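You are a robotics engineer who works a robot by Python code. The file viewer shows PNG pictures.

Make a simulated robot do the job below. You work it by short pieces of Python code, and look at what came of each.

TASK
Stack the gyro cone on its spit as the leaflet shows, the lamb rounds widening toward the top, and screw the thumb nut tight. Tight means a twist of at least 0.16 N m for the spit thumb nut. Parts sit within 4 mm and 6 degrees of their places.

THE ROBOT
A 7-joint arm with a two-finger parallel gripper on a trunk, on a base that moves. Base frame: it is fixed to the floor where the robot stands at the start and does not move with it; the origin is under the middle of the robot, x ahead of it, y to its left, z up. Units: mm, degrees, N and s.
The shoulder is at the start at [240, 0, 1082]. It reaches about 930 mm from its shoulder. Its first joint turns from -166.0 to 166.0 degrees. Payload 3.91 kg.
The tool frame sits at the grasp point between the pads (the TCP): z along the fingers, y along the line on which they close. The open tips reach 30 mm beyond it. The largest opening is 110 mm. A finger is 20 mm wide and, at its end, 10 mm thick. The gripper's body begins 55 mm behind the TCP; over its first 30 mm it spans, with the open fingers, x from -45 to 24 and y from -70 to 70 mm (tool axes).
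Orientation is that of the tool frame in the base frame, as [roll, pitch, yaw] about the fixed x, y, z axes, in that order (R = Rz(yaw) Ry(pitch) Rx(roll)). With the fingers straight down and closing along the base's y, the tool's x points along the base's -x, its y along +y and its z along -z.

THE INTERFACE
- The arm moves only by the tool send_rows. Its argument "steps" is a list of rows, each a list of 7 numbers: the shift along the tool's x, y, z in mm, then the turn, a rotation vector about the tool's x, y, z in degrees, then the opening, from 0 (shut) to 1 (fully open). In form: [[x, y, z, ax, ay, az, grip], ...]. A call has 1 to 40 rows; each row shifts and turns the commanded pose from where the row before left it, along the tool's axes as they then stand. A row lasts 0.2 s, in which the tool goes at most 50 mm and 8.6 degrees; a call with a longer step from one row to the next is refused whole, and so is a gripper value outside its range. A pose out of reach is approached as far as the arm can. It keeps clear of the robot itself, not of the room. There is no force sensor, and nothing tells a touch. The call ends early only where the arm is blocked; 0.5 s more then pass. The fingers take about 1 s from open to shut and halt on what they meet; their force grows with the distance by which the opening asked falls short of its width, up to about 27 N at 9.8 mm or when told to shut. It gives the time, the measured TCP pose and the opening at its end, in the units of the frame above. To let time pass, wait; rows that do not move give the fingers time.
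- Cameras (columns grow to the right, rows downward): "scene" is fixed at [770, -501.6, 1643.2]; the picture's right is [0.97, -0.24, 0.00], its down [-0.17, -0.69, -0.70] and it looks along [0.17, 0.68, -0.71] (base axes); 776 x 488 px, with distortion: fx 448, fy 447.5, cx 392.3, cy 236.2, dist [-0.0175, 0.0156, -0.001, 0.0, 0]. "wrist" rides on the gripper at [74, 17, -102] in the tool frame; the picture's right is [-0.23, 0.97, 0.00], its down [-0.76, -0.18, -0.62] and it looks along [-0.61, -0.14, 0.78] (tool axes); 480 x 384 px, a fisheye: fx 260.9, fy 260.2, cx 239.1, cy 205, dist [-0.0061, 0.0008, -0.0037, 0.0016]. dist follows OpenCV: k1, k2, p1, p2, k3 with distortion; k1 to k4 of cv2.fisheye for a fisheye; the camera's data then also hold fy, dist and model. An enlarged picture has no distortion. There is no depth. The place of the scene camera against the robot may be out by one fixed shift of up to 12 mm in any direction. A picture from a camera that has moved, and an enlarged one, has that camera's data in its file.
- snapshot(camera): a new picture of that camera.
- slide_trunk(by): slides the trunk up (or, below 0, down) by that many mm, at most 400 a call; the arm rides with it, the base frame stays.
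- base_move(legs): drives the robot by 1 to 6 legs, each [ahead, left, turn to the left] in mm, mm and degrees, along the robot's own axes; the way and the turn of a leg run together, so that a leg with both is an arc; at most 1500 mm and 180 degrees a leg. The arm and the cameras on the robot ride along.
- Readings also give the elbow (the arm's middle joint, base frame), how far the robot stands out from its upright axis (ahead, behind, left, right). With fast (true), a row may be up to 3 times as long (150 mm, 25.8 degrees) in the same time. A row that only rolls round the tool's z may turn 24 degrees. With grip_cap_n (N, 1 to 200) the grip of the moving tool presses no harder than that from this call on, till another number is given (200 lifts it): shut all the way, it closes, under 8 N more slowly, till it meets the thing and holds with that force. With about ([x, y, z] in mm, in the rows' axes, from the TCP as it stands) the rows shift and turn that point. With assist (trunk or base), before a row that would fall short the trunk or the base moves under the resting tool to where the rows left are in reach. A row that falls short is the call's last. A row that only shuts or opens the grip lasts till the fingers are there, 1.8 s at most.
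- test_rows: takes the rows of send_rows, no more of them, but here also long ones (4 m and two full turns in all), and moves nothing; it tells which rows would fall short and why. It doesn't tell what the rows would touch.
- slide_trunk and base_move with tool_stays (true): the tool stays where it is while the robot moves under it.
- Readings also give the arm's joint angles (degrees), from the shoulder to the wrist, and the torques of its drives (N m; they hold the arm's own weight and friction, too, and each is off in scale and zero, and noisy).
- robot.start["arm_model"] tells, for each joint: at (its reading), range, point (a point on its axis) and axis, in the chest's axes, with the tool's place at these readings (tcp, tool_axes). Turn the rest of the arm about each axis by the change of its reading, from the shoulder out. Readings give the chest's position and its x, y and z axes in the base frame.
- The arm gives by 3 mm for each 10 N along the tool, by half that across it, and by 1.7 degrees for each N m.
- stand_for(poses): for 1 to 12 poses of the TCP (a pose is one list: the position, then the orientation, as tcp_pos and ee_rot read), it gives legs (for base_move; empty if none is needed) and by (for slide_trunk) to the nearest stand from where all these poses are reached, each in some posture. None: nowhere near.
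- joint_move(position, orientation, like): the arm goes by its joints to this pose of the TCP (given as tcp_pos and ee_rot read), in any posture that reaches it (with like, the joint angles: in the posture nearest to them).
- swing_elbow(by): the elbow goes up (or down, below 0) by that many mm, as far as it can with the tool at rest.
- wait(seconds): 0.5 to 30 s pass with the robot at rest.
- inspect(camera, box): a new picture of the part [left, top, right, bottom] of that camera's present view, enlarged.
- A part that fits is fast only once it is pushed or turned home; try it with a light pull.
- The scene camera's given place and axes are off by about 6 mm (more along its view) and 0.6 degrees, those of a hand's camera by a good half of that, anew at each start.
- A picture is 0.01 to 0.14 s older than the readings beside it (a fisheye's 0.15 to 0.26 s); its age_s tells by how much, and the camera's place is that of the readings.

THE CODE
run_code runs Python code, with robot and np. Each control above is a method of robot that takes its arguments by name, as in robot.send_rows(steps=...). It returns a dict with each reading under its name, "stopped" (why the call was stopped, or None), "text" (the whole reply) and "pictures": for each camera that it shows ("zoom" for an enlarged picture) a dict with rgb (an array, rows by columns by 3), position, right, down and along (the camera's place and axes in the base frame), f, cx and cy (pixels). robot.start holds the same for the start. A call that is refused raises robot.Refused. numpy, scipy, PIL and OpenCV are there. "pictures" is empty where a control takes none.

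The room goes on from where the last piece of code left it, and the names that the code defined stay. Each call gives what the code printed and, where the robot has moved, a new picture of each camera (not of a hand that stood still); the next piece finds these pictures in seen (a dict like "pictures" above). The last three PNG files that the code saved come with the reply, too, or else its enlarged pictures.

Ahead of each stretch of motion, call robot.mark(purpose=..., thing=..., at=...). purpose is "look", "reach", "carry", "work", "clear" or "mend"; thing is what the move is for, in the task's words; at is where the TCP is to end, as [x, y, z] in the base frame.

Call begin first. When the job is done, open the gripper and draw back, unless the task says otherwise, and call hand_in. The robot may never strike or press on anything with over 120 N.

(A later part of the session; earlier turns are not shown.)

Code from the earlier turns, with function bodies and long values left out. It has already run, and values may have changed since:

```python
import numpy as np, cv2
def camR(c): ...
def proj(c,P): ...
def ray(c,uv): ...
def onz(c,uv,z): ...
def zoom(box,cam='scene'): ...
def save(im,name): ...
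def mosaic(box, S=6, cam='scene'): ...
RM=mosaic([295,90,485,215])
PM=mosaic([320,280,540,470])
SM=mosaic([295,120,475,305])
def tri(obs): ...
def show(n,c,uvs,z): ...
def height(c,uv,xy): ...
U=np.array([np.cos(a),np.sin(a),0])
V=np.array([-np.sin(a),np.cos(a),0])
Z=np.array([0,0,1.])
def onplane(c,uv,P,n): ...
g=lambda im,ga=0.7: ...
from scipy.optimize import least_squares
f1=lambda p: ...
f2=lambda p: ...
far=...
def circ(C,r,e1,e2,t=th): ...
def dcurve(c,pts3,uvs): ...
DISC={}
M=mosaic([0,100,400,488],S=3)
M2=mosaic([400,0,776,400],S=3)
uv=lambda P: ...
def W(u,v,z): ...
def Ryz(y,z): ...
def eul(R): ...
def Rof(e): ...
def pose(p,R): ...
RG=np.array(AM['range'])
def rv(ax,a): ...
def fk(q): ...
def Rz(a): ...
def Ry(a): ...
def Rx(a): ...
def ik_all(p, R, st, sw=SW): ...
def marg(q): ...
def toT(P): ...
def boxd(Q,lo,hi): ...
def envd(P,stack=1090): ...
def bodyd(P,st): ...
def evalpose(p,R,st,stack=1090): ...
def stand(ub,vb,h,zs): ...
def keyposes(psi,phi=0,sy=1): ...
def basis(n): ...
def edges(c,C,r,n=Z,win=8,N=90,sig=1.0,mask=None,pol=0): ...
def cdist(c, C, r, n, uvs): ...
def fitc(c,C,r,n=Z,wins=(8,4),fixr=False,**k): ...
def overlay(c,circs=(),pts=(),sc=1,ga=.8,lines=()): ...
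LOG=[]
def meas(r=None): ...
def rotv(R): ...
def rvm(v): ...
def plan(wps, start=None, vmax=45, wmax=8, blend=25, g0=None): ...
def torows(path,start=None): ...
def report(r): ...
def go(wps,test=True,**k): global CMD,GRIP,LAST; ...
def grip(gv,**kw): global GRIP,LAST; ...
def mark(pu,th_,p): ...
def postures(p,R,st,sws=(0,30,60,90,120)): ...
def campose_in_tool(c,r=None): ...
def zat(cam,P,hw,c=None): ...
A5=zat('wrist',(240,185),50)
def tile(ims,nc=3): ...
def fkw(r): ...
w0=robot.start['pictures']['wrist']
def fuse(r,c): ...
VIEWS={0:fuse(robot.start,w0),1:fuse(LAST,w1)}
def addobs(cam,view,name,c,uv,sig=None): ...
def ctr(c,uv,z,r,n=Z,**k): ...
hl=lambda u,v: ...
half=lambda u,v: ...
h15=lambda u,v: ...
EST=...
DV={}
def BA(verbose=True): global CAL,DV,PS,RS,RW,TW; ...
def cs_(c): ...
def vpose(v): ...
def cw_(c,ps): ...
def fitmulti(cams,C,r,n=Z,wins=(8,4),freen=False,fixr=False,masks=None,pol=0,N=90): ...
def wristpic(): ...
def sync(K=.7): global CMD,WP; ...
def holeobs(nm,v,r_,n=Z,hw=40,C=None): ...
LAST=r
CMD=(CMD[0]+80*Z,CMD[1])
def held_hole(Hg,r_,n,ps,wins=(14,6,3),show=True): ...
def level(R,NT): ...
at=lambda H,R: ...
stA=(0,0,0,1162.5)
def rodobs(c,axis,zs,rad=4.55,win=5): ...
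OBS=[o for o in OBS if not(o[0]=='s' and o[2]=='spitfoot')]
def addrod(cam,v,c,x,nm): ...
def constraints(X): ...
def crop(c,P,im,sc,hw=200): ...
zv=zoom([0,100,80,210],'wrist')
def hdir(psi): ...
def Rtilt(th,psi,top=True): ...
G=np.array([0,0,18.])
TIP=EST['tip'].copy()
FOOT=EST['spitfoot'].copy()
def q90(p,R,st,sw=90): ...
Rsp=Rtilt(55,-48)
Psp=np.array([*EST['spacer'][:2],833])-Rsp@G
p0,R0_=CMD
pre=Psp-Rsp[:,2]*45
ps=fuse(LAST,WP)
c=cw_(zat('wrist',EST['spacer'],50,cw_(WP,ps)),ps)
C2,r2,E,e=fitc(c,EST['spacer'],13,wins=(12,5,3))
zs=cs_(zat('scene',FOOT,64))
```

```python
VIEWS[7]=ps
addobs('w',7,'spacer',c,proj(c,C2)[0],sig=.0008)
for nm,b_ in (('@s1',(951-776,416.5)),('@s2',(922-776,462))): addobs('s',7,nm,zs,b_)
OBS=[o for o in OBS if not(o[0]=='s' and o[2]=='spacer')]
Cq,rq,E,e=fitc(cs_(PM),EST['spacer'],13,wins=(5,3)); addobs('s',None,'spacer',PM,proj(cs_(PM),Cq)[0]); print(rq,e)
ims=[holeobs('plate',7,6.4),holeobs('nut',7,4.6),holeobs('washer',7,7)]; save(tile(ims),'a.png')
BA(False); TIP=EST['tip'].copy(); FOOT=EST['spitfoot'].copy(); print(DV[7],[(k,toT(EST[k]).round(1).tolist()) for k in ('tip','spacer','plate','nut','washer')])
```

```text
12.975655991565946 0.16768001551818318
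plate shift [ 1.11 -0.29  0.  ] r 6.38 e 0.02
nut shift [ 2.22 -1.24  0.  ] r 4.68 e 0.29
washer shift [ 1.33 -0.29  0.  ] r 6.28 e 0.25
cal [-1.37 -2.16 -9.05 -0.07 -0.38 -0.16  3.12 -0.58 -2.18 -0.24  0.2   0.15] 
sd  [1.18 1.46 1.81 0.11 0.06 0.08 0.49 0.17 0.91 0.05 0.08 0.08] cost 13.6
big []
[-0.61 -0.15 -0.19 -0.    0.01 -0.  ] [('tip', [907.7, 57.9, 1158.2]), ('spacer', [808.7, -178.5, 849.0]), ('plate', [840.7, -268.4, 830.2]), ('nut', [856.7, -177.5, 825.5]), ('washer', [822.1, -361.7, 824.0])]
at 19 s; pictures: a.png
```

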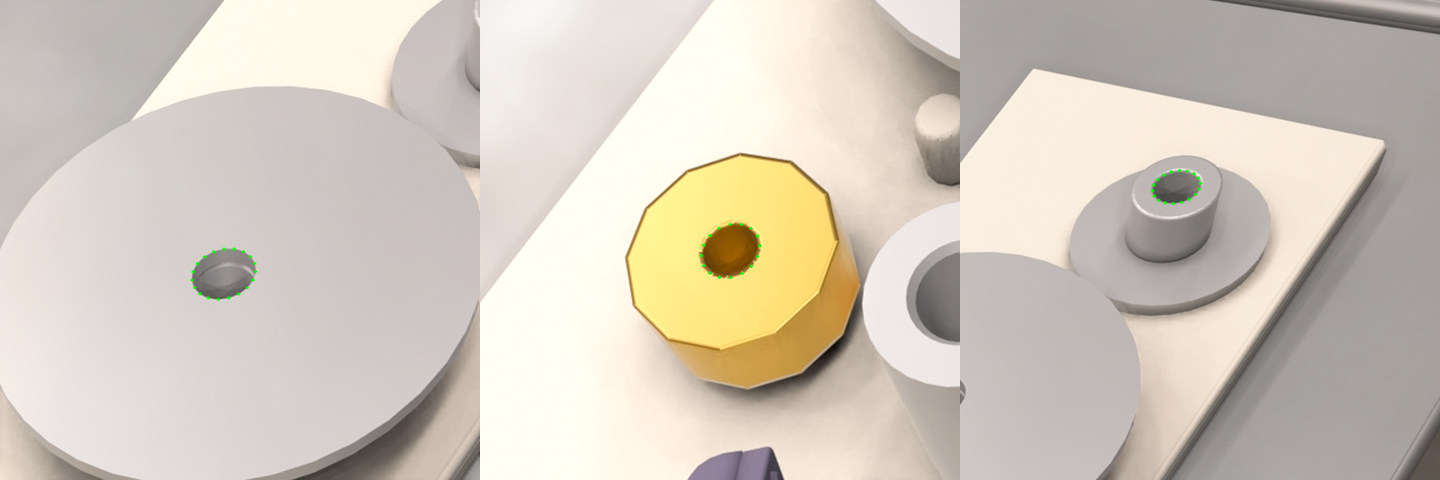

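```python
p,R=vpose(7); CMD=(CMD[0]+.5*(p-CMD[0]),CMD[1])
Psp=np.array([*EST['spacer'][:2],834])-Rsp@G
mark('reach','spacer',Psp)
go([(Psp,Rsp,.34,20)]); grip(0); sync(.3)
p,R=fuse(LAST,WP); HT=R.T@(EST['spacer']-p); HT[1]=0; NT=R.T@Z; print(HT,NT)
Rl=level(Rtilt(55,-42),NT)
mark('carry','spacer',at(FOOT+Z*45,Rl))
r=go([(CMD[0]+Z*50,CMD[1],0,35),(at(W(850,-60,1170),Rl),Rl,0),(at(TIP+Z*62-V*30-U*15,Rl),Rl,0),(at(TIP+Z*52,Rl),Rl,0,20)]); sync(.3)
ps=fuse(LAST,WP); p,R=ps
Hh=held_hole(p+R@HT,13,R@NT,ps,wins=(12,5,3)); print('HT',R.T@(Hh-p),'top-tip',toT(Hh-TIP))
zs=cs_(zat('scene',TIP+Z*20,64)); zw=cw_(zat('wrist',Hh-Z*20,45,cw_(WP,ps)),ps)
cc=[(Hh,13,Z),(Hh-42*Z,13,Z),(TIP,2.9,Z)]
save(tile([crop(zs,TIP+Z*25,overlay(zs,cc,sc=2),2,240),overlay(zw,cc)]),'a.png')
```

```text
t 20.5 stopped None | uvz [ 800.2 -168.8  843.5] err [ 1.4 -1.2 -0.8] rot err [-0.13 -0.28  0.33] open 37.7
   q [-72.5, 50.8, 92.2, 105.0, 122.1, 42.8, 8.0] elbow [401. 178. 934.] tq [0.01, 7.12, -7.57, 4.8, 0.0, -0.66, -0.14]
t 21.5 stopped None | uvz [ 800.2 -169.   843.6] err [ 1.4 -1.4 -0.7] rot err [-0.02  0.26  0.3 ] open 25.4
   q [-72.2, 51.0, 92.0, 105.0, 121.9, 43.3, 7.6] elbow [404. 176. 935.] tq [0.21, 7.96, -8.52, 4.74, -0.11, -0.65, -0.07]
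   fused-cmd [ 1.7 -1.8 -0.4] [-0.05  0.24  0.31]
[11.17  0.    7.1 ] [ 0.82  0.   -0.58]
t 24.7 stopped None | uvz [ 896.9   64.6 1206.1] err [-1.6 -1.5  0.9] rot err [0.08 0.11 0.1 ] open 25.4
   q [-67.0, 83.8, 55.7, 77.8, 83.3, 71.2, 22.9] elbow [ 462.  229. 1142.] tq [1.11, 13.7, -9.18, 2.19, -0.43, -0.86, -0.13]
   fused-cmd [-0.8 -1.1  0. ] [0.12 0.1  0.12]
   r 12.92 e 0.03
   r 13.02 e 0.24
   hole [ 906.95   56.42 1210.8 ] miss [0.4, 0.4]
HT [11.8   0.22  7.04] top-tip [-0.7  -1.48 52.55]
at 25 s; pictures: scene, wrist, hole.png, a.png
```

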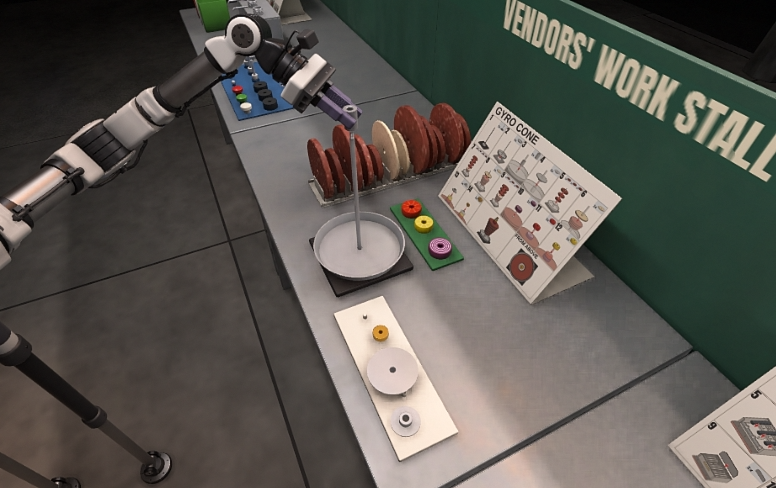

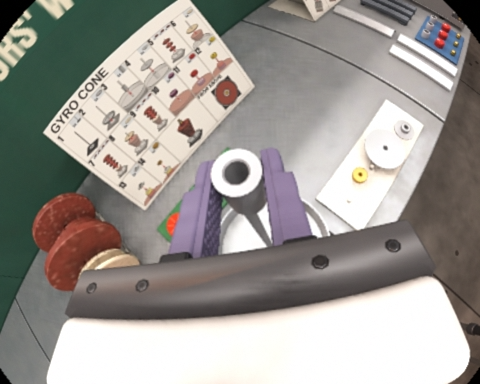

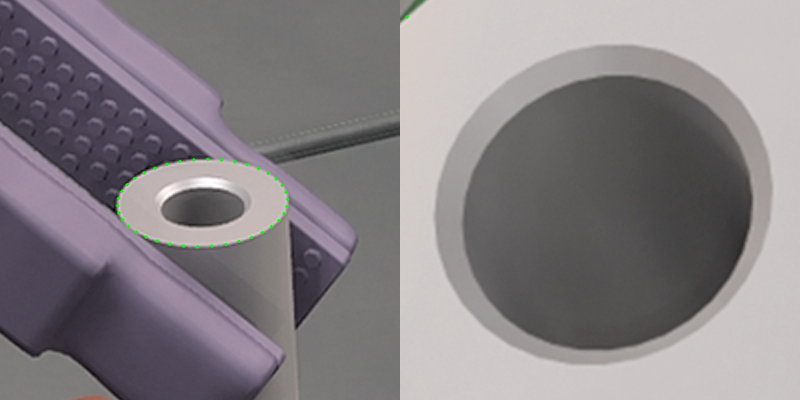

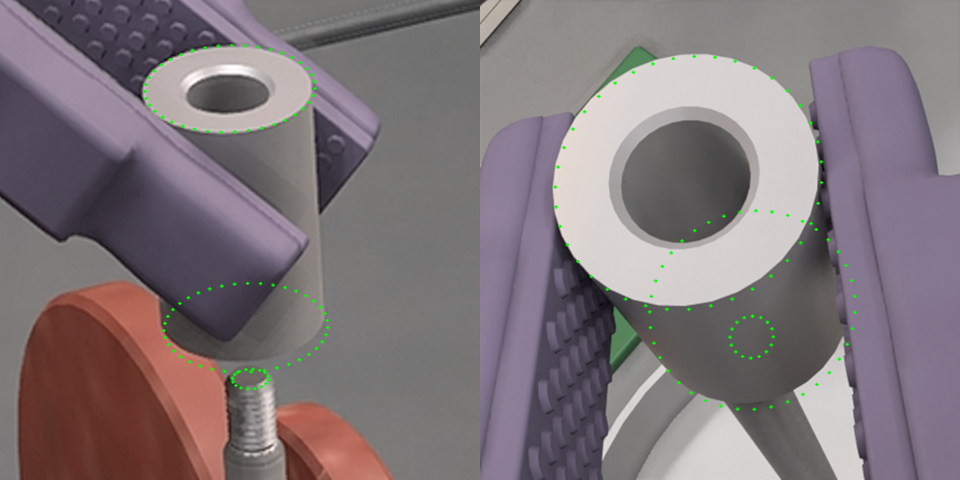

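```python
def near(c,C): 
    d=(c['position']-C)*[1,1,0]; d/=np.linalg.norm(d); return lambda q:q@d>1
o=fitmulti([zs,zw],Hh-40*Z,13,wins=(8,3),fixr=True,masks=[near(zs,Hh),near(zw,Hh)],N=180); Hb=o[0]; print(toT(Hb-Hh),o[3:],toT(Hb-TIP))
HT=R.T@(Hh-p)
d=TIP-(Hb*.7+Hh*.3); d[2]=0; P1=CMD[0]+d
r=go([(P1-Z*7,CMD[1],0,8),(P1-Z*50,CMD[1],0,12)]); sync(.3)
ps=fuse(LAST,WP); p,R=ps; Hh=p+R@HT; print(toT(Hh-TIP))
zs=cs_(zat('scene',TIP,64)); zw=cw_(zat('wrist',Hh,45,cw_(WP,ps)),ps)
cc=[(Hh,13,Z),(TIP,2.9,Z)]
save(tile([crop(zs,TIP-Z*15,overlay(zs,cc,sc=2),2,240),overlay(zw,cc)]),'a.png')
```

```text
[  0.53  -0.04 -40.04] ([77, 69], 0.5169025143823828) [-0.17 -1.52 12.51]
t 26.3 stopped None | uvz [ 896.7   67.8 1156.1] err [-2.   0.6  0.9] rot err [ 0.19 -0.01  0.11] open 25.4
   q [-68.8, 79.0, 58.3, 80.8, 85.4, 68.5, 24.3] elbow [ 452.  235. 1112.] tq [0.47, 13.33, -9.93, 2.96, -0.55, -0.73, -0.01]
   fused-cmd [-1.2  0.2  0.5] [0.21 0.03 0.1 ]
[-0.99  1.05  3.01]
at 26 s; pictures: scene, wrist, a.png
```

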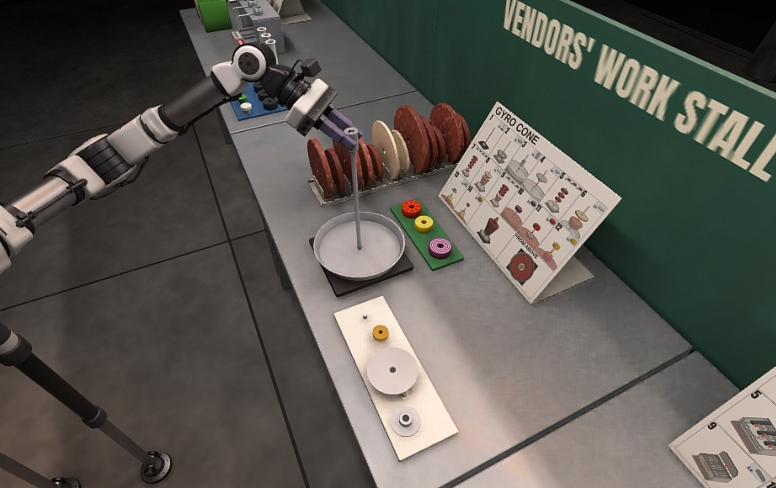

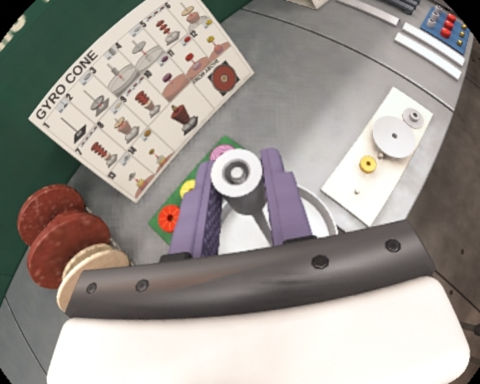

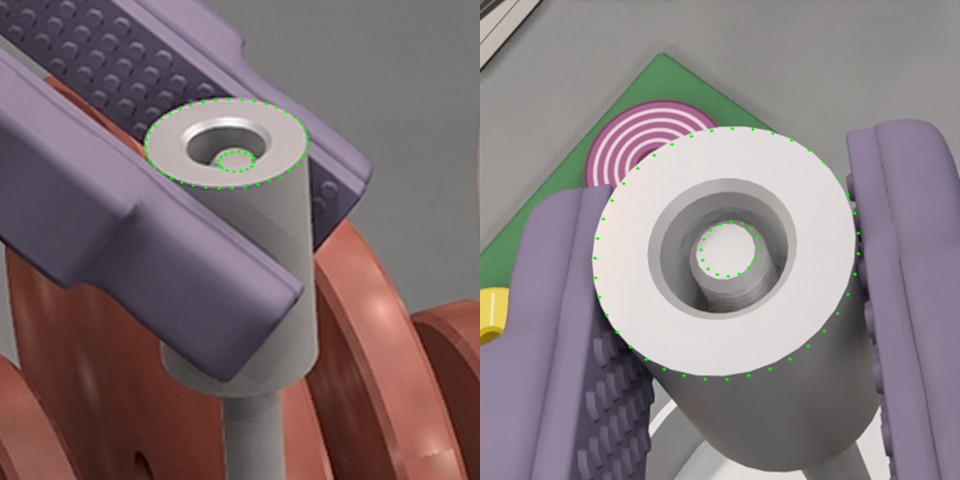

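```python
VIEWS[8]=ps; addobs('w',8,'tip',zw,(726-480,249.5),sig=.0008)
K8=zoom([10,175,140,320],'wrist'); K8b=zoom([140,165,220,245],'wrist'); K8c=zoom([345,110,425,190],'wrist')
d=TIP-Hh; d[2]=0; P1=CMD[0]+d*.8
dz=Hh[2]-(FOOT[2]+2.5+40)
r=go([(P1-Z*25,CMD[1],0,25),(P1-Z*(dz-15),CMD[1],0,42),(P1-Z*dz,CMD[1],0,12)]); sync(.3)
ps=fuse(LAST,WP); p,R=ps; Hh=p+R@HT; print('top-foot',toT(Hh-FOOT))
zs=cs_(zat('scene',FOOT+Z*20,64))
save(tile([crop(zs,FOOT+Z*20,overlay(zs,[(FOOT+Z*2.5,13,Z),(Hh,13,Z)],sc=2),2,240),g(K8['rgb'],.7),g(K8b['rgb'],.7)]),'a.png')
```

```text
t 28.6 stopped None | uvz [898.6  66.5 866.5] err [-0.4  0.   0.9] rot err [ 0.13 -0.01  0.08] open 25.4
   q [-71.7, 54.2, 70.1, 76.2, 94.4, 53.9, 44.6] elbow [413. 194. 958.] tq [1.08, 11.42, -8.27, 4.12, -0.46, -0.64, -0.03]
   fused-cmd [-0.4 -1.2  0.5] [ 0.07 -0.02  0.07]
top-foot [ 0.25 -1.21 42.71]
at 29 s; pictures: scene, wrist, a.png
```

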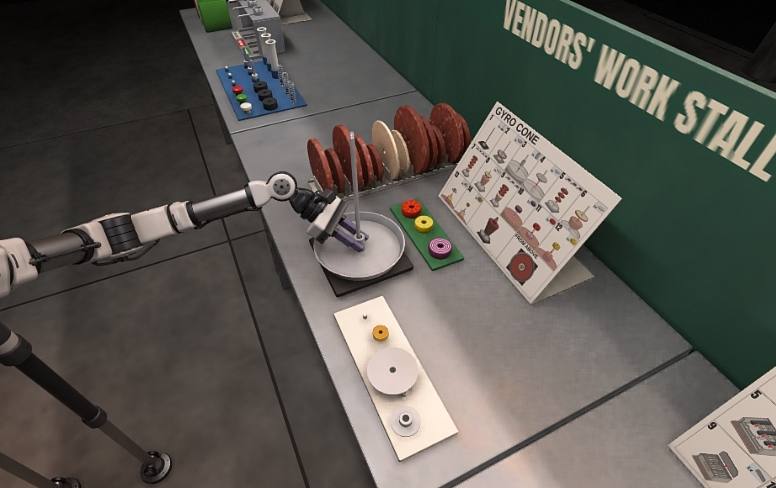

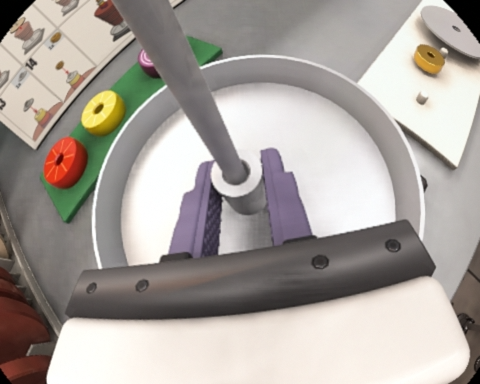

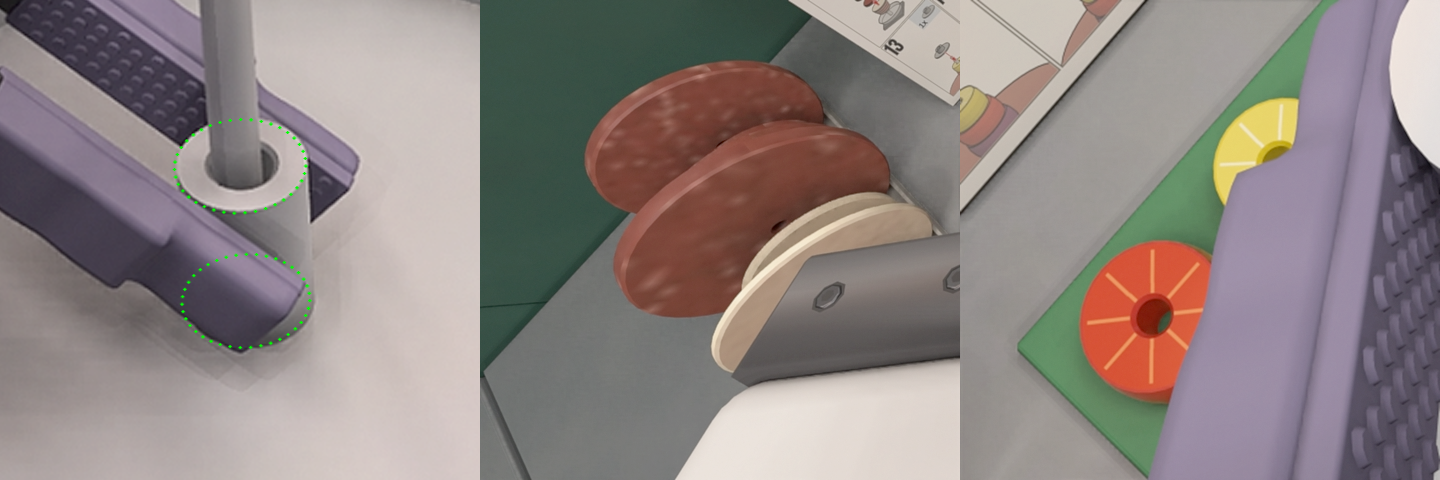

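```python
VIEWS[9]=ps
addobs('w',8,'tomato',K8b,(1152-960,316),sig=.001)
K9=zoom([35,85,135,190],'wrist')
G=np.array([0,0,19.]); Rpl=Rtilt(55,-47); Ppl=np.array([*EST['plate'][:2],828.5])-Rpl@G
p0,R0_=CMD
mark('clear','spacer',p0-R0_[:,2]*55); grip(.34)
mark('reach','base plate',Ppl)
pre=Ppl-Rpl[:,2]*35
r=go([(p0-R0_[:,2]*55,R0_,.36,30),(W(805,50,925),Rpl,.5),(pre-Rpl[:,2]*45,Rpl,1),(pre,Rpl,1,30)]); sync(.4)
ps=fuse(LAST,WP); VIEWS[10]=ps
im=holeobs('plate',10,6.4); save(tile([im,g(K9['rgb'],.7)]),'a.png'); print(ps[1].T@(EST['plate']-ps[0]))
```

```text
t 29.4 stopped None | uvz [898.6  64.9 865.6] err [-0.3 -1.2 -0.2] rot err [ 0.06  0.02 -0.02] open 37.6
   q [-71.6, 54.2, 70.1, 76.0, 94.3, 53.8, 44.8] elbow [412. 192. 962.] tq [0.79, 11.65, -8.39, 5.16, -0.45, -0.55, -0.16]
t 32.3 stopped None | uvz [ 810.  -236.7  861.9] err [-0.6 -0.7  2.4] rot err [-0.   -0.   -0.15] open 109.7
   q [-60.2, 43.1, 81.1, 103.7, 132.6, 51.2, 3.3] elbow [428. 118. 906.] tq [-0.74, 7.27, -7.36, 5.75, -0.01, -0.73, 0.08]
   fused-cmd [-0.3 -0.9  1.4] [ 0.04  0.03 -0.21]
plate shift [ 1.88 -1.38  0.  ] r 6.3 e 0.05
[ 0.04 -0.95 53.46]
at 32 s; pictures: scene, wrist, a.png
```

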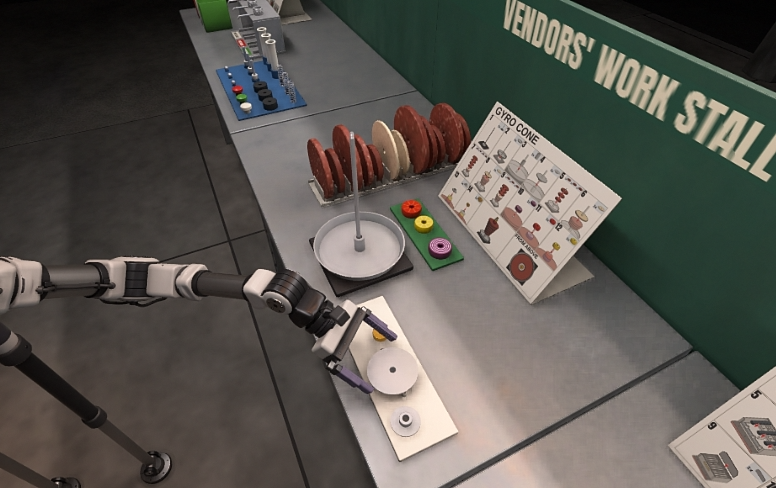

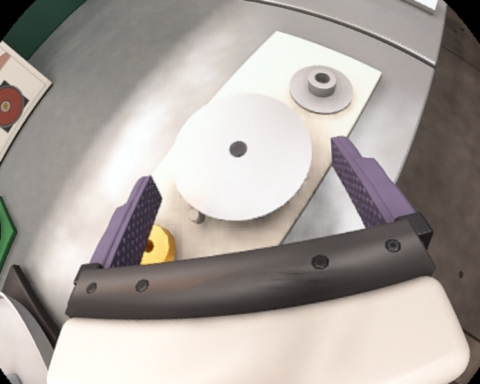

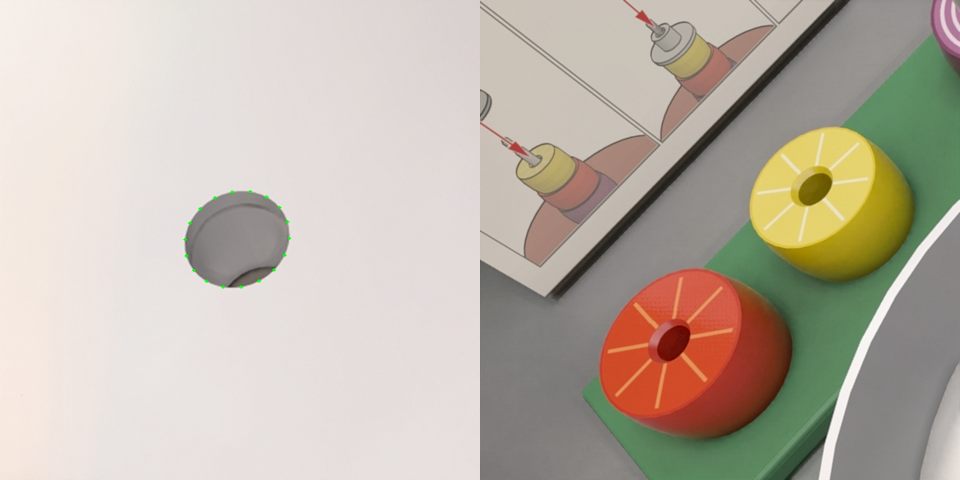

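```python
addobs('w',9,'tomato',K9,(669-480,340),sig=.001); addobs('w',9,'lemon',K9,(811-480,185),sig=.001); addobs('w',9,'leafc',K9,(546-480,296),sig=.003)
BA(False); TIP=EST['tip'].copy(); FOOT=EST['spitfoot'].copy(); print(DV[10],toT(TIP),toT(EST['plate']))
p,R=vpose(10); CMD=(CMD[0]+.5*(p-CMD[0]),CMD[1])
Ppl=np.array([*EST['plate'][:2],EST['plate'][2]-2])-Rpl@G
mark('reach','base plate',Ppl)
go([(Ppl,Rpl,1,16)]); grip(0); sync(.3)
p,R=fuse(LAST,WP); HT=R.T@(EST['plate']-p); HT[1]=0; NT=R.T@Z; print(HT,NT)
Rl=level(Rtilt(55,-42),NT)
mark('carry','base plate',at(FOOT+Z*66,Rl))
r=go([(CMD[0]+Z*50,CMD[1],0,35),(at(W(840,-110,1160),Rl),Rl,0),(at(TIP+Z*50-V*55-U*20,Rl),Rl,0),(at(TIP+Z*33,Rl),Rl,0,22)]); sync(.3)
ps=fuse(LAST,WP); p,R=ps
Hh=held_hole(p+R@HT,6.4,R@NT,ps,wins=(14,5,3),show=False); print('HT',R.T@(Hh-p),'top-tip',toT(Hh-TIP))
zs=cs_(zat('scene',Hh,64)); zw=cw_(zat('wrist',Hh,125,cw_(WP,ps)),ps)
o=fitmulti([zs,zw],Hh,50,wins=(10,4,2),freen=True,pol=-1); print(toT(o[0]-Hh),o[1],toT(o[2]),o[3:])
cc=[(Hh,6.4,Z),o[:3],(TIP,2.9,Z)]
save(tile([overlay(zs,cc),overlay(zw,cc)]),'a.png')
```

```text
cal [-1.31 -1.52 -8.21 -0.13 -0.38 -0.15  3.06 -0.6  -2.5  -0.24  0.24  0.13] 
sd  [1.13 1.31 1.5  0.09 0.06 0.07 0.43 0.15 0.64 0.05 0.06 0.07] cost 19.8
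big []
[-1.23  0.38 -0.6   0.    0.01 -0.  ] [ 907.59   57.96 1158.36] [ 840.75 -268.6   830.65]
t 33.6 stopped None | uvz [ 831.6 -257.1  838.8] err [ 1.5  0.1 -0.7] rot err [ 0.05 -0.03 -0.17] open 109.7
   q [-54.5, 43.6, 79.5, 96.9, 132.9, 47.3, 3.8] elbow [444.  98. 905.] tq [0.53, 7.97, -7.39, 5.36, -0.03, -0.73, -0.2]
t 34.7 stopped None | uvz [ 831.6 -257.2  838.6] err [ 1.5 -0.  -0.9] rot err [0.1  0.05 0.43] open 99.8
   q [-54.4, 43.4, 79.4, 97.1, 133.8, 47.5, 3.1] elbow [443.  99. 905.] tq [-0.13, 8.23, -7.68, 5.47, 0.02, -0.81, -0.09]
   fused-cmd [ 1.6 -0.3 -0.5] [ 0.06 -0.    0.3 ]
[ 1.33  0.   16.49] [ 0.82 -0.   -0.57]
t 38.4 stopped None | uvz [ 895.3   68.9 1199.1] err [-1.7  1.4 -0.6] rot err [0.04 0.05 0.13] open 99.8
   q [-63.2, 77.4, 46.5, 78.5, 92.1, 77.8, 23.2] elbow [ 476.  218. 1106.] tq [0.2, 15.2, -8.91, 3.17, -0.49, -1.04, -0.12]
   fused-cmd [-1.3  1.5 -1.4] [-0.   -0.01  0.13]
   r 6.3 e 0.24
   r 6.32 e 0.01
   hole [ 906.34   59.39 1189.29] miss [0.1, 0.1]
HT [ 0.83  0.02 16.93] top-tip [-1.25  1.43 30.94]
[0.05 0.08 0.02] 49.829265857287815 [-0.  0.  1.] ([69, 64], 0.2755311130454075)
at 38 s; pictures: scene, wrist, a.png
```

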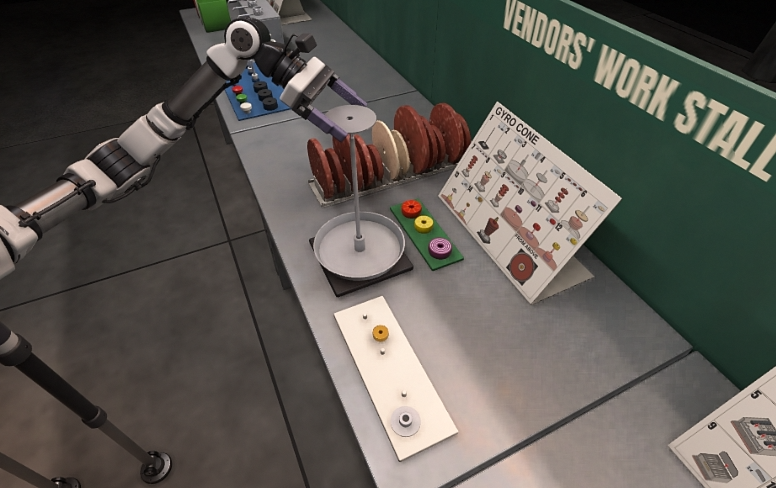

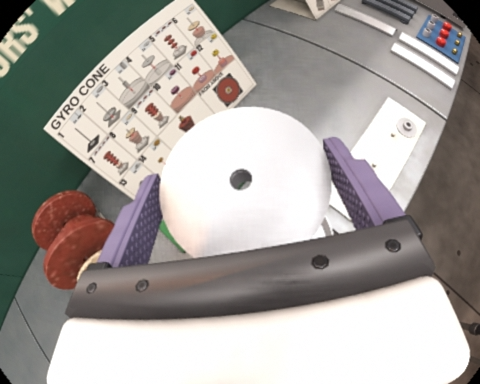

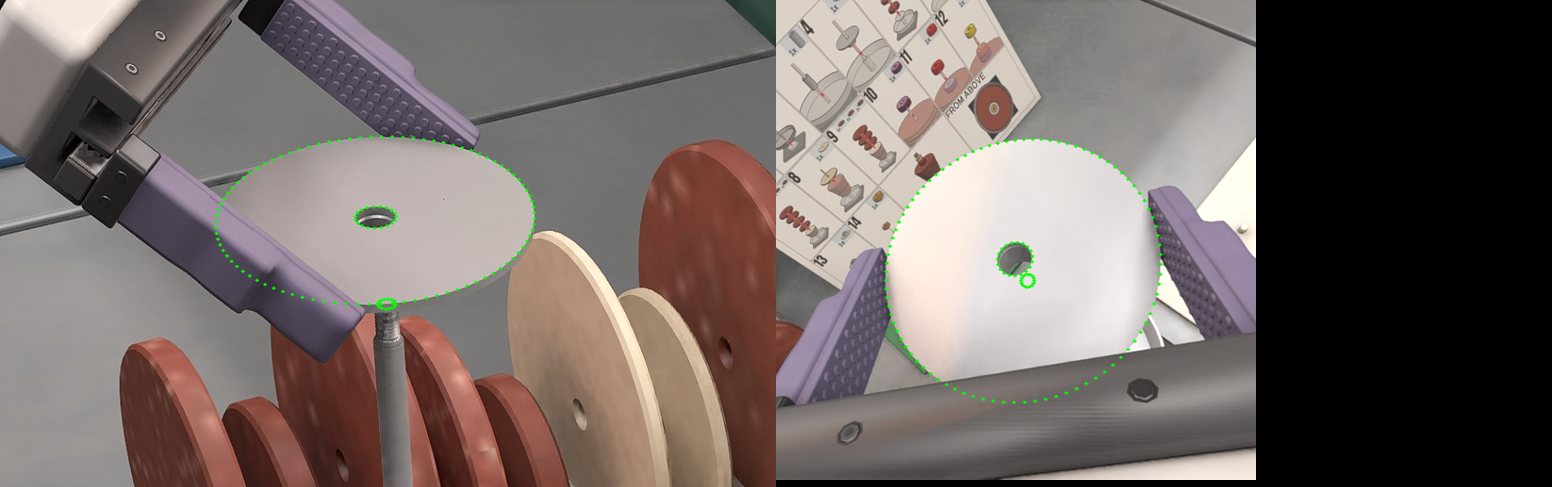

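```python
HT=R.T@(Hh-p); d=TIP-Hh; d[2]=0; P1=CMD[0]+d
r=go([(P1-Z*5,CMD[1],0,7),(P1-Z*42,CMD[1],0,12)]); sync(.3)
ps=fuse(LAST,WP); p,R=ps; Hh=p+R@HT; print(toT(Hh-TIP))
zs=cs_(zat('scene',TIP,64)); zw=cw_(zat('wrist',Hh,45,cw_(WP,ps)),ps)
cc=[(Hh,6.4,Z),(TIP,2.9,Z)]
save(tile([crop(zs,TIP-Z*10,overlay(zs,cc,sc=2),2,150),crop(zw,Hh,overlay(zw,cc),1,150)]),'a.png')
```

```text
t 40.0 stopped None | uvz [ 896.5   67.2 1156.2] err [-1.3  0.7 -1.1] rot err [0.04 0.06 0.09] open 99.8
   q [-63.8, 72.7, 47.6, 80.9, 94.7, 76.3, 24.3] elbow [ 470.  212. 1079.] tq [0.25, 13.98, -9.0, 4.15, -0.59, -1.03, -0.13]
   fused-cmd [-0.5  0.5 -0.4] [-0.02  0.02  0.05]
[  0.44  -0.54 -10.49]
at 40 s; pictures: scene, wrist, a.png
```

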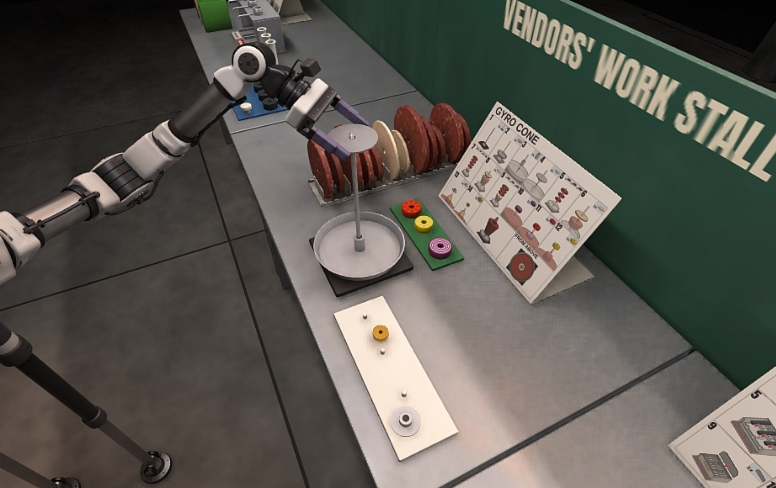

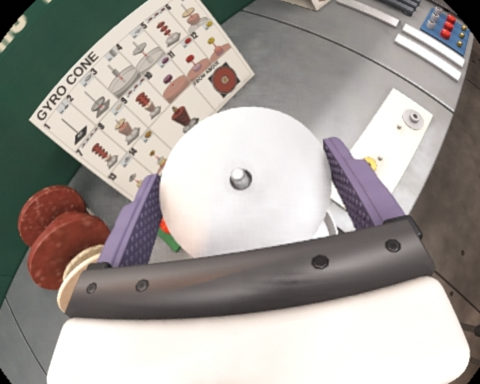

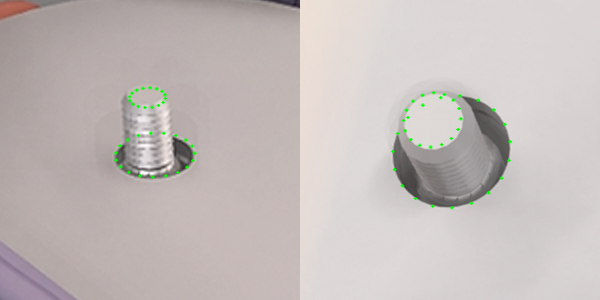

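```python
K11=zoom([10,175,140,320],'wrist'); V11=ps
P1=CMD[0]+W(-.7,.5,0); dz=Hh[2]-(FOOT[2]+64)
r=go([(P1-Z*25,CMD[1],0,25),(P1-Z*(dz-15),CMD[1],0,42),(P1-Z*dz,CMD[1],0,12)]); sync(.3)
ps=fuse(LAST,WP); p,R=ps; Hh=p+R@HT; print('top-foot',toT(Hh-FOOT))
zs=cs_(zat('scene',Hh,64)); zw=cw_(zat('wrist',Hh,125,cw_(WP,ps)),ps)
o=fitmulti([zs,zw],Hh,50,wins=(10,4,2),freen=True,pol=-1); print(toT(o[0]-FOOT),o[1],toT(o[2]),o[3:])
T=801.0
cr=cs_(RM)
print('rack',toT(onz(cr,[(80,557),(163,705),(965,462)],T)))
print('table',toT(onz(cs_(M),[(693,102),(900,590),(1135,1160)],T)),'wall',toT(onz(cs_(M2),[(52,270),(882,1046)],T)))
```

```text
t 42.1 stopped None | uvz [894.8  67.3 903.6] err [-2.2  0.1  1.4] rot err [-0.01 -0.15  0.16] open 99.8
   q [-68.9, 50.2, 58.5, 79.6, 102.1, 62.6, 42.0] elbow [415. 176. 944.] tq [-0.06, 11.02, -6.7, 5.48, -0.6, -0.52, -0.08]
   fused-cmd [-1.1  0.3  1.3] [-0.06 -0.16  0.13]
top-foot [-0.97 -0.04 65.59]
[-0.57 -0.78 64.23] 49.85054415056306 [-0.  0.  1.] ([71, 39], 0.2881479231297617)
rack [[ 882.76  390.64  801.  ]
 [ 883.24  270.35  801.  ]
 [1317.09  271.79  801.  ]]
table [[ 730.78  748.2   801.  ]
 [ 734.8     1.73  801.  ]
 [ 733.73 -435.73  801.  ]] wall [[1438.42  753.6   801.  ]
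 [1441.2  -483.2   801.  ]]
at 42 s; pictures: scene, wrist, 228_zoom.png, 232_zoom.png, 233_zoom.png
```

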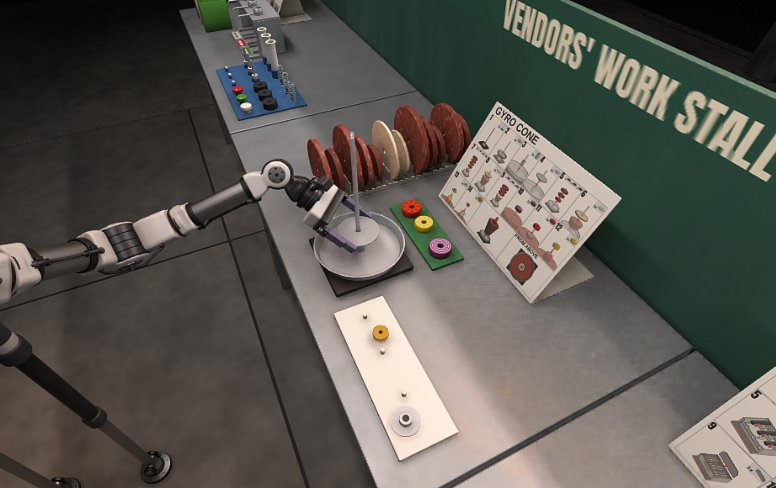

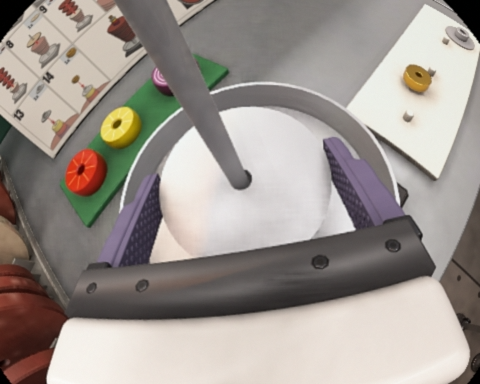

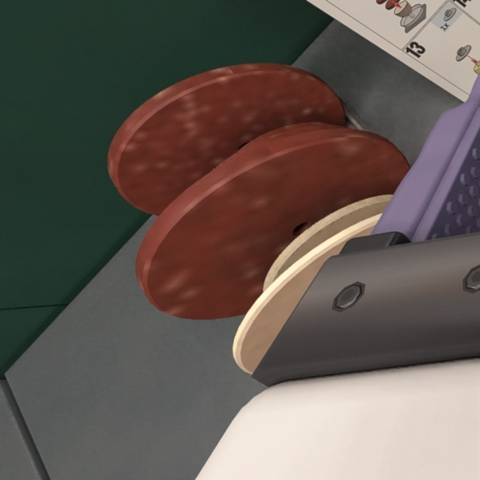

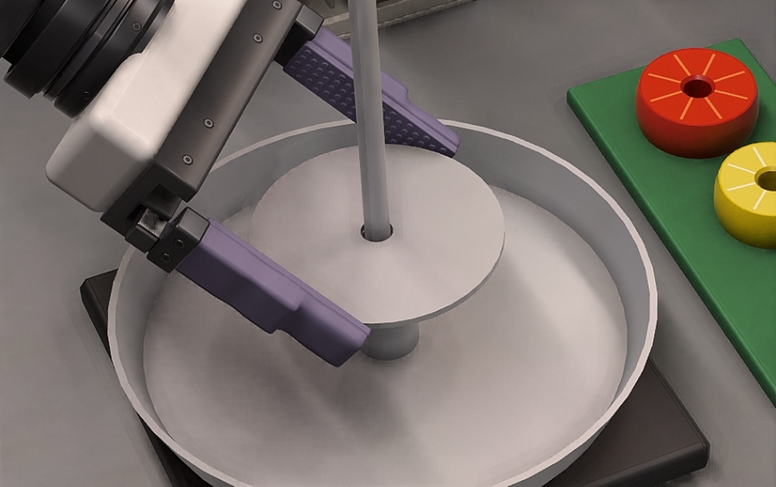

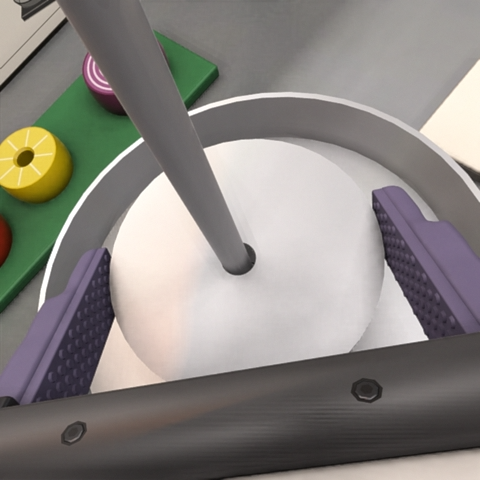

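```python
VIEWS[11]=V11
ck=cw_(K11,11); ck8=cw_(K8,8)
VC=331.
holes={1:(131,476),2:(220,490),3:(295,416),6:(533,364),8:(680,302),11:(891,262)}
for i,uv_ in holes.items():
    P=onplane(cr,uv_,V*VC,V)[0]; C,r_,E,e=fitc(cr,P,6.8,U,wins=(4,3)); P=onplane(cr,proj(cr,C),V*VC,V)[0]; print(i,toT(P),round(r_,2))
for i,uv_ in far.items():
    fn=lambda x:dcurve(cr,circ(W(x[0],VC,T+4.5+x[1]),x[1],V,Z),uv_)
    s=least_squares(fn,[915+40*(i-1),70]); DISC[i]=s.x
    fn=lambda x:dcurve(cr,circ(W(x[0],x[2],T+4.5+x[1]),x[1],V,Z),uv_)
    s2=least_squares(fn,[*s.x,VC])
    print(i,s.x,np.abs(s.fun).max().round(1),s2.x,np.abs(s2.fun).max().round(1))
cc=[(W(DISC[i][0]-12,VC,T+4.5+DISC[i][1]),DISC[i][1],U) for i in (6,8,11)]+[(W(DISC[i][0],VC,T+4.5+DISC[i][1]),DISC[i][1],U) for i in (6,7,8,11)]
save(overlay(ck,cc[3:],sc=2.2),'a.png')
```

```text
1 [899.63 331.   884.59] 7.82
2 [938.71 331.   867.14] 9.58
3 [979.52 331.   894.95] 7.8
6 [1100.9  331.   887.8] 7.67
8 [1179.12  331.    900.19] 7.7
11 [1298.84  331.    890.26] 7.74
1 [915.76  81.36] 2.5 [914.46  82.52 327.36] 1.7
2 [955.58  61.66] 1.8 [955.38  61.82 330.53] 1.7
3 [995.85  91.21] 1.7 [994.52  92.13 328.22] 1.2
4 [1035.57   71.45] 1.9 [1034.34   72.3   328.7 ] 1.4
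5 [1075.53   51.72] 2.0 [1074.22   52.58  328.75] 0.4
6 [1107.89   83.47] 4.4 [1102.51   86.79  321.67] 2.3
7 [1150.79   64.24] 2.5 [1148.08   65.8   326.98] 0.4
8 [1195.13   96.18] 2.7 [1191.28   98.12  325.7 ] 0.4
9 [1235.13   76.17] 2.0 [1231.52   78.01  326.38] 1.4
10 [1274.53   56.82] 2.3 [1271.44   58.35  327.41] 0.8
11 [1314.21   86.5 ] 0.7 [1313.46   86.82  330.16] 0.5
12 [1353.25   67.12] 1.6 [1347.17   69.98  324.  ] 1.0
at 42 s; pictures: a.png
```

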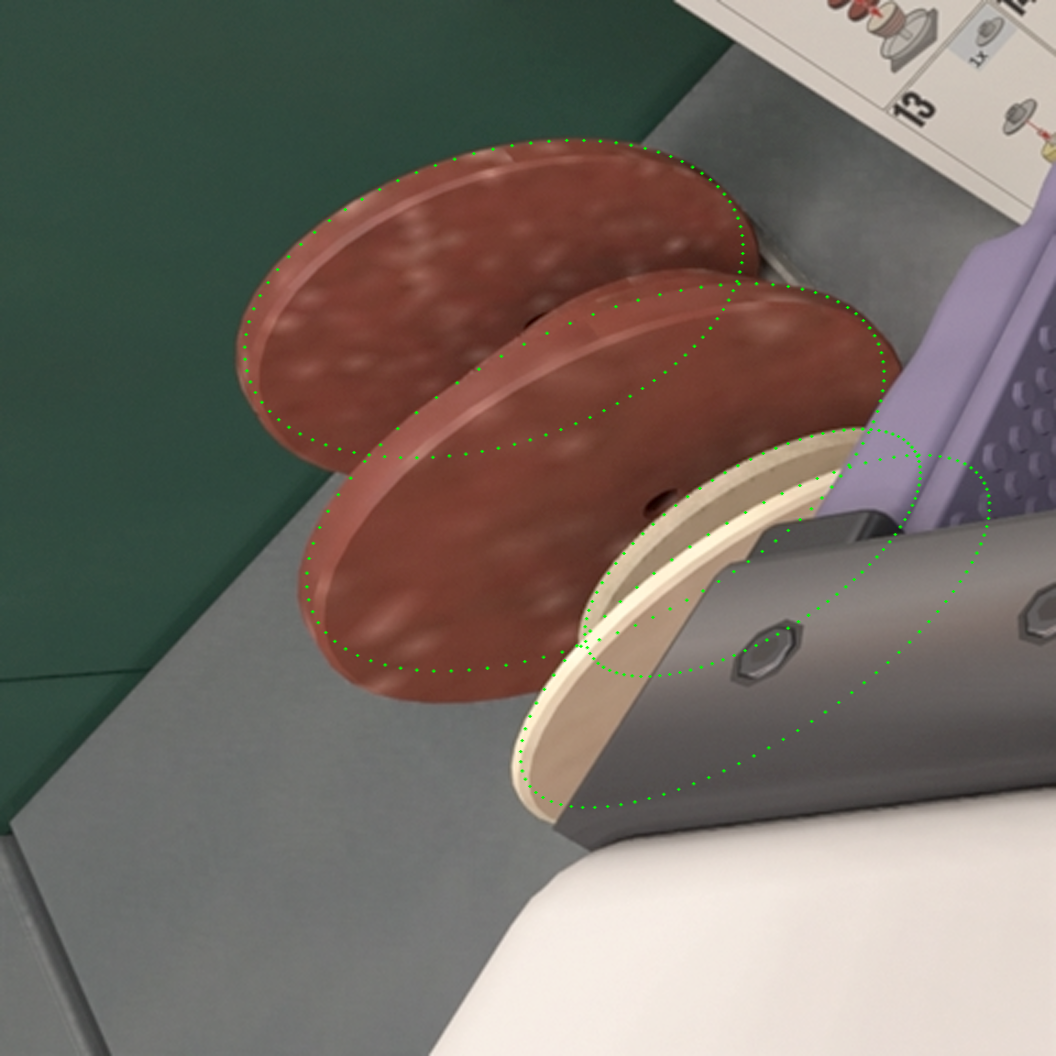

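```python
def stof(r): return (r['robot x, y, heading'][0],r['robot x, y, heading'][1],r['robot x, y, heading'][2],r['chest position'][2])
def chestT(st): Rb=Rz(st[2]); return np.array([st[0],st[1],st[3]])+Rb@[140,0,0],Rb
def simik(q,path,st,wts=np.ones(7),sub=2):
    o,Rb=chestT(st); q=np.array(q,float); Q=[]
    for p,R,*_ in path:
        pt=Rb.T@(p-o); Rt=Rb.T@R
        for it in range(8):
            pc,Rc,P,A=fk(q); e=np.r_[(pt-pc)/1000,np.radians(rotv(Rt@Rc.T))]
            J=np.r_[np.cross(A,(pc-P)/1000).T,A.T]*wts
            dq=wts*(J.T@np.linalg.solve(J@J.T+1e-5*np.eye(6),e*(.35 if it<4 else 1))); q=q+np.degrees(dq)
        Q.append(q.copy())
    return np.array(Q)
def swivel(q,st):
    _,_,P,_=fk(q); S=P[1];E=P[3]-S;d=P[5]-S; b1=d/np.linalg.norm(d); dn=-Z+b1*b1[2]; dn/=np.linalg.norm(dn); return np.degrees(np.arctan2(E@np.cross(b1,dn),E@dn))
prev=robot.start
for cm,r in LOG:
    st=stof(r); st=(0,0,0,st[3]); pp=fkw(prev); pp=(pp[0]+Z*(r['chest position'][2]-prev['chest position'][2]),pp[1])
    Q=simik(prev['joint angles'],plan([(cm[0],cm[1],0)],start=pp,vmax=20,wmax=4),st)
    print(round(swivel(np.array(prev['joint angles']),st)),'-> real',round(swivel(np.array(r['joint angles']),st)),'sim',round(swivel(Q[-1],st)),np.round(r['joint angles']))
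    prev=r
```

```text
82 -> real 97 sim 82 [-27.  95.  95.  71. 102.  75.  32.]
97 -> real 96 sim 96 [-23.  89.  98.  62. 105.  69.  36.]
96 -> real 89 sim 92 [-72. 107.  71.  91.  83.  92.  56.]
89 -> real 89 sim 89 [-73. 106.  72.  93.  84.  90.  55.]
89 -> real 90 sim 90 [-75.  83.  99. 101. 112.  68.  48.]
90 -> real 59 sim 59 [-79.  53.  93. 112. 118.  46.   9.]
59 -> real 58 sim 58 [-72.  51.  92. 105. 122.  43.   8.]
58 -> real 58 sim 62 [-67.  84.  56.  78.  83.  71.  23.]
58 -> real 58 sim 58 [-69.  79.  58.  81.  85.  68.  24.]
58 -> real 53 sim 53 [-72.  54.  70.  76.  94.  54.  45.]
53 -> real 47 sim 47 [-60.  43.  81. 104. 133.  51.   3.]
47 -> real 47 sim 47 [-54.  44.  80.  97. 133.  47.   4.]
47 -> real 47 sim 51 [-63.  77.  46.  78.  92.  78.  23.]
47 -> real 46 sim 47 [-64.  73.  48.  81.  95.  76.  24.]
46 -> real 42 sim 41 [-69.  50.  58.  80. 102.  63.  42.]
at 42 s; pictures: none, as the robot has not moved
```

```python
ct=cw_(A5,(np.zeros(3),np.eye(3)))
print(onplane(ct,[(326,83),(400,80),(425,130),(437,186),(478,186),(40,255),(2,275)],np.array([10.,0,0]),np.array([1.,0,0])))
ct=cw_(w0,(np.zeros(3),np.eye(3)))
print(onplane(ct,[(1087/3,475/3),(1120/3,478/3),(1175/3,555/3),(1235/3,640/3),(1258/3,640/3)],np.array([10.,0,0]),np.array([1.,0,0])))
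RAD={1:80,2:60,3:90,4:70,5:50,6:82.5,7:62.5,8:95,9:75,10:55,11:85,12:65}
TH={i:(9 if i in(6,7) else 17) for i in RAD}
DC={i:W(908+39.9*(i-1),330.5,805+RAD[i]) for i in RAD}
DC[6]=W(1105,330.5,887.5); DC[7]=W(1147,330.5,867.5)
INRACK=set(RAD); STACK=[(50,872,893.2),(110,829,853)]  # (radius, z0, z1)
def cyld(rad,ax,R_,h_): 
    a_=rad-R_; b_=np.abs(ax)-h_; return np.hypot(np.maximum(a_,0),np.maximum(b_,0))+np.minimum(np.maximum(a_,b_),0)
def env(P,skip=()):
    Q=toT(P); o={}
    o['table']=boxd(Q,[733,-2000,760],[1440,2000,801]); o['wall']=boxd(Q,[1438,-2000,0],[1500,2000,1314])
    n=np.array([-0.86,0,0.51]); s_=np.clip((Q[...,0]-1198)*.51+(Q[...,2]-803)*.86,0,305)
    o['leaf']=np.sqrt((Q[...,0]-1198-.51*s_)**2+(Q[...,2]-803-.86*s_)**2+np.maximum(np.abs(Q[...,1]+35)-212,0)**2)
    r=np.hypot(*(P-FOOT)[...,:2].T).T
    o['spit']=cyld(r,Q[...,2]-993,5,165.5)
    o['stack']=np.min([cyld(r,Q[...,2]-(a+b)/2,R_,(b-a)/2) for R_,a,b in STACK],0)
    o['veg']=boxd(Q,[1062,-48,800],[1125,170,829]); o['rack']=boxd(Q,[883,270,800],[1372,391,845])
    for i in INRACK:
        d=Q-toT(DC[i]); o['d%d'%i]=cyld(np.hypot(d[...,1],d[...,2]),d[...,0],RAD[i],TH[i]/2)
    return {k:v for k,v in o.items() if k not in skip}
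def boxpts(lo,hi,step=12):
    ax=[np.linspace(a,b,max(2,int(np.ceil((b-a)/step))+1)) for a,b in zip(lo,hi)]; return np.stack(np.meshgrid(*ax),-1).reshape(-1,3)
BODY=np.r_[boxpts([-24,-56,-110],[24,56,-55]),boxpts([-58,-20,-150],[-24,20,-84]),boxpts([62,0,-135],[100,38,-92]),boxpts([30,5,-165],[80,30,-125])]
def handpts(op):
    f=np.r_[boxpts([-10,op/2,10],[10,op/2+10,30]),boxpts([-11,op/2,-55],[11,op/2+14.5,10])]
    return np.r_[f,f*[1,-1,1]]
def check(path,q,st,held=None,skip=(),skipheld=(),verbose=True):
    Q=simik(q,path,st); o,Rb=chestT(st); best={}
    def upd(part,e,k,off=0):
        for n,d in e.items():
            m=float(d.min()-off)
            if m<best.get(part,(1e9,))[0]: best[part]=(round(m),n,k)
    for k,((p,R,gp),qq) in enumerate(zip(path,Q)):
        _,_,P,_=fk(qq); P=P@Rb.T+o; t=np.linspace(0,1,8)[:,None]
        upd('arm',env(np.r_[P[1]+(P[3]-P[1])*t,P[3]+(P[5]-P[3])*t,P[5]+(p-R[:,2]*130-P[5])*t]),k,62)
        upd('body',env(p+BODY@R.T),k); upd('fing',env(p+handpts(max(gp*110,held[3] if held else 0))@R.T,skip),k)
        if held is not None:
            c_,n_,r_,t_=held; e1,e2=basis(n_); pts_=np.concatenate([circ(c_+n_*s*t_/2,rr,e1,e2,np.linspace(0,6.28,36)) for s in(-1,1) for rr in (r_,r_*.6,r_*.25)])
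            upd('held',env(p+pts_@R.T,tuple(skip)+tuple(skipheld)),k)
    m=np.minimum(Q-RG[:,0],RG[:,1]-Q).min(0); sp=np.abs(np.diff(np.r_[[q],Q],axis=0)).max()
    if verbose: print('   n',len(path),'marg',m.round(0),'|J6|min',np.abs(Q[:,5]).min().round(0),'step',sp.round(0),'sw',round(swivel(Q[-1],st)),'q',Q[-1].round(0),best)
    return Q[-1],m,best
print(LAST['robot x, y, heading'],LAST['joint angles'])
```

```text
[[ 10.    12.42  29.04]
 [ 10.    21.08  25.77]
 [ 10.    22.43  13.04]
 [ 10.    22.18   1.37]
 [ 10.    26.11  -0.14]
 [ 10.   -20.66   3.46]
 [ 10.   -24.62   1.01]]
[[ 10.    63.39   1.51]
 [ 10.    68.42  -1.05]
 [ 10.    67.44 -23.13]
 [ 10.    67.24 -41.83]
 [ 10.    70.38 -42.77]]
[-2.0, 0.9, -0.0] [-68.9, 50.2, 58.5, 79.6, 102.1, 62.6, 42.0]
at 42 s; pictures: none, as the robot has not moved
```

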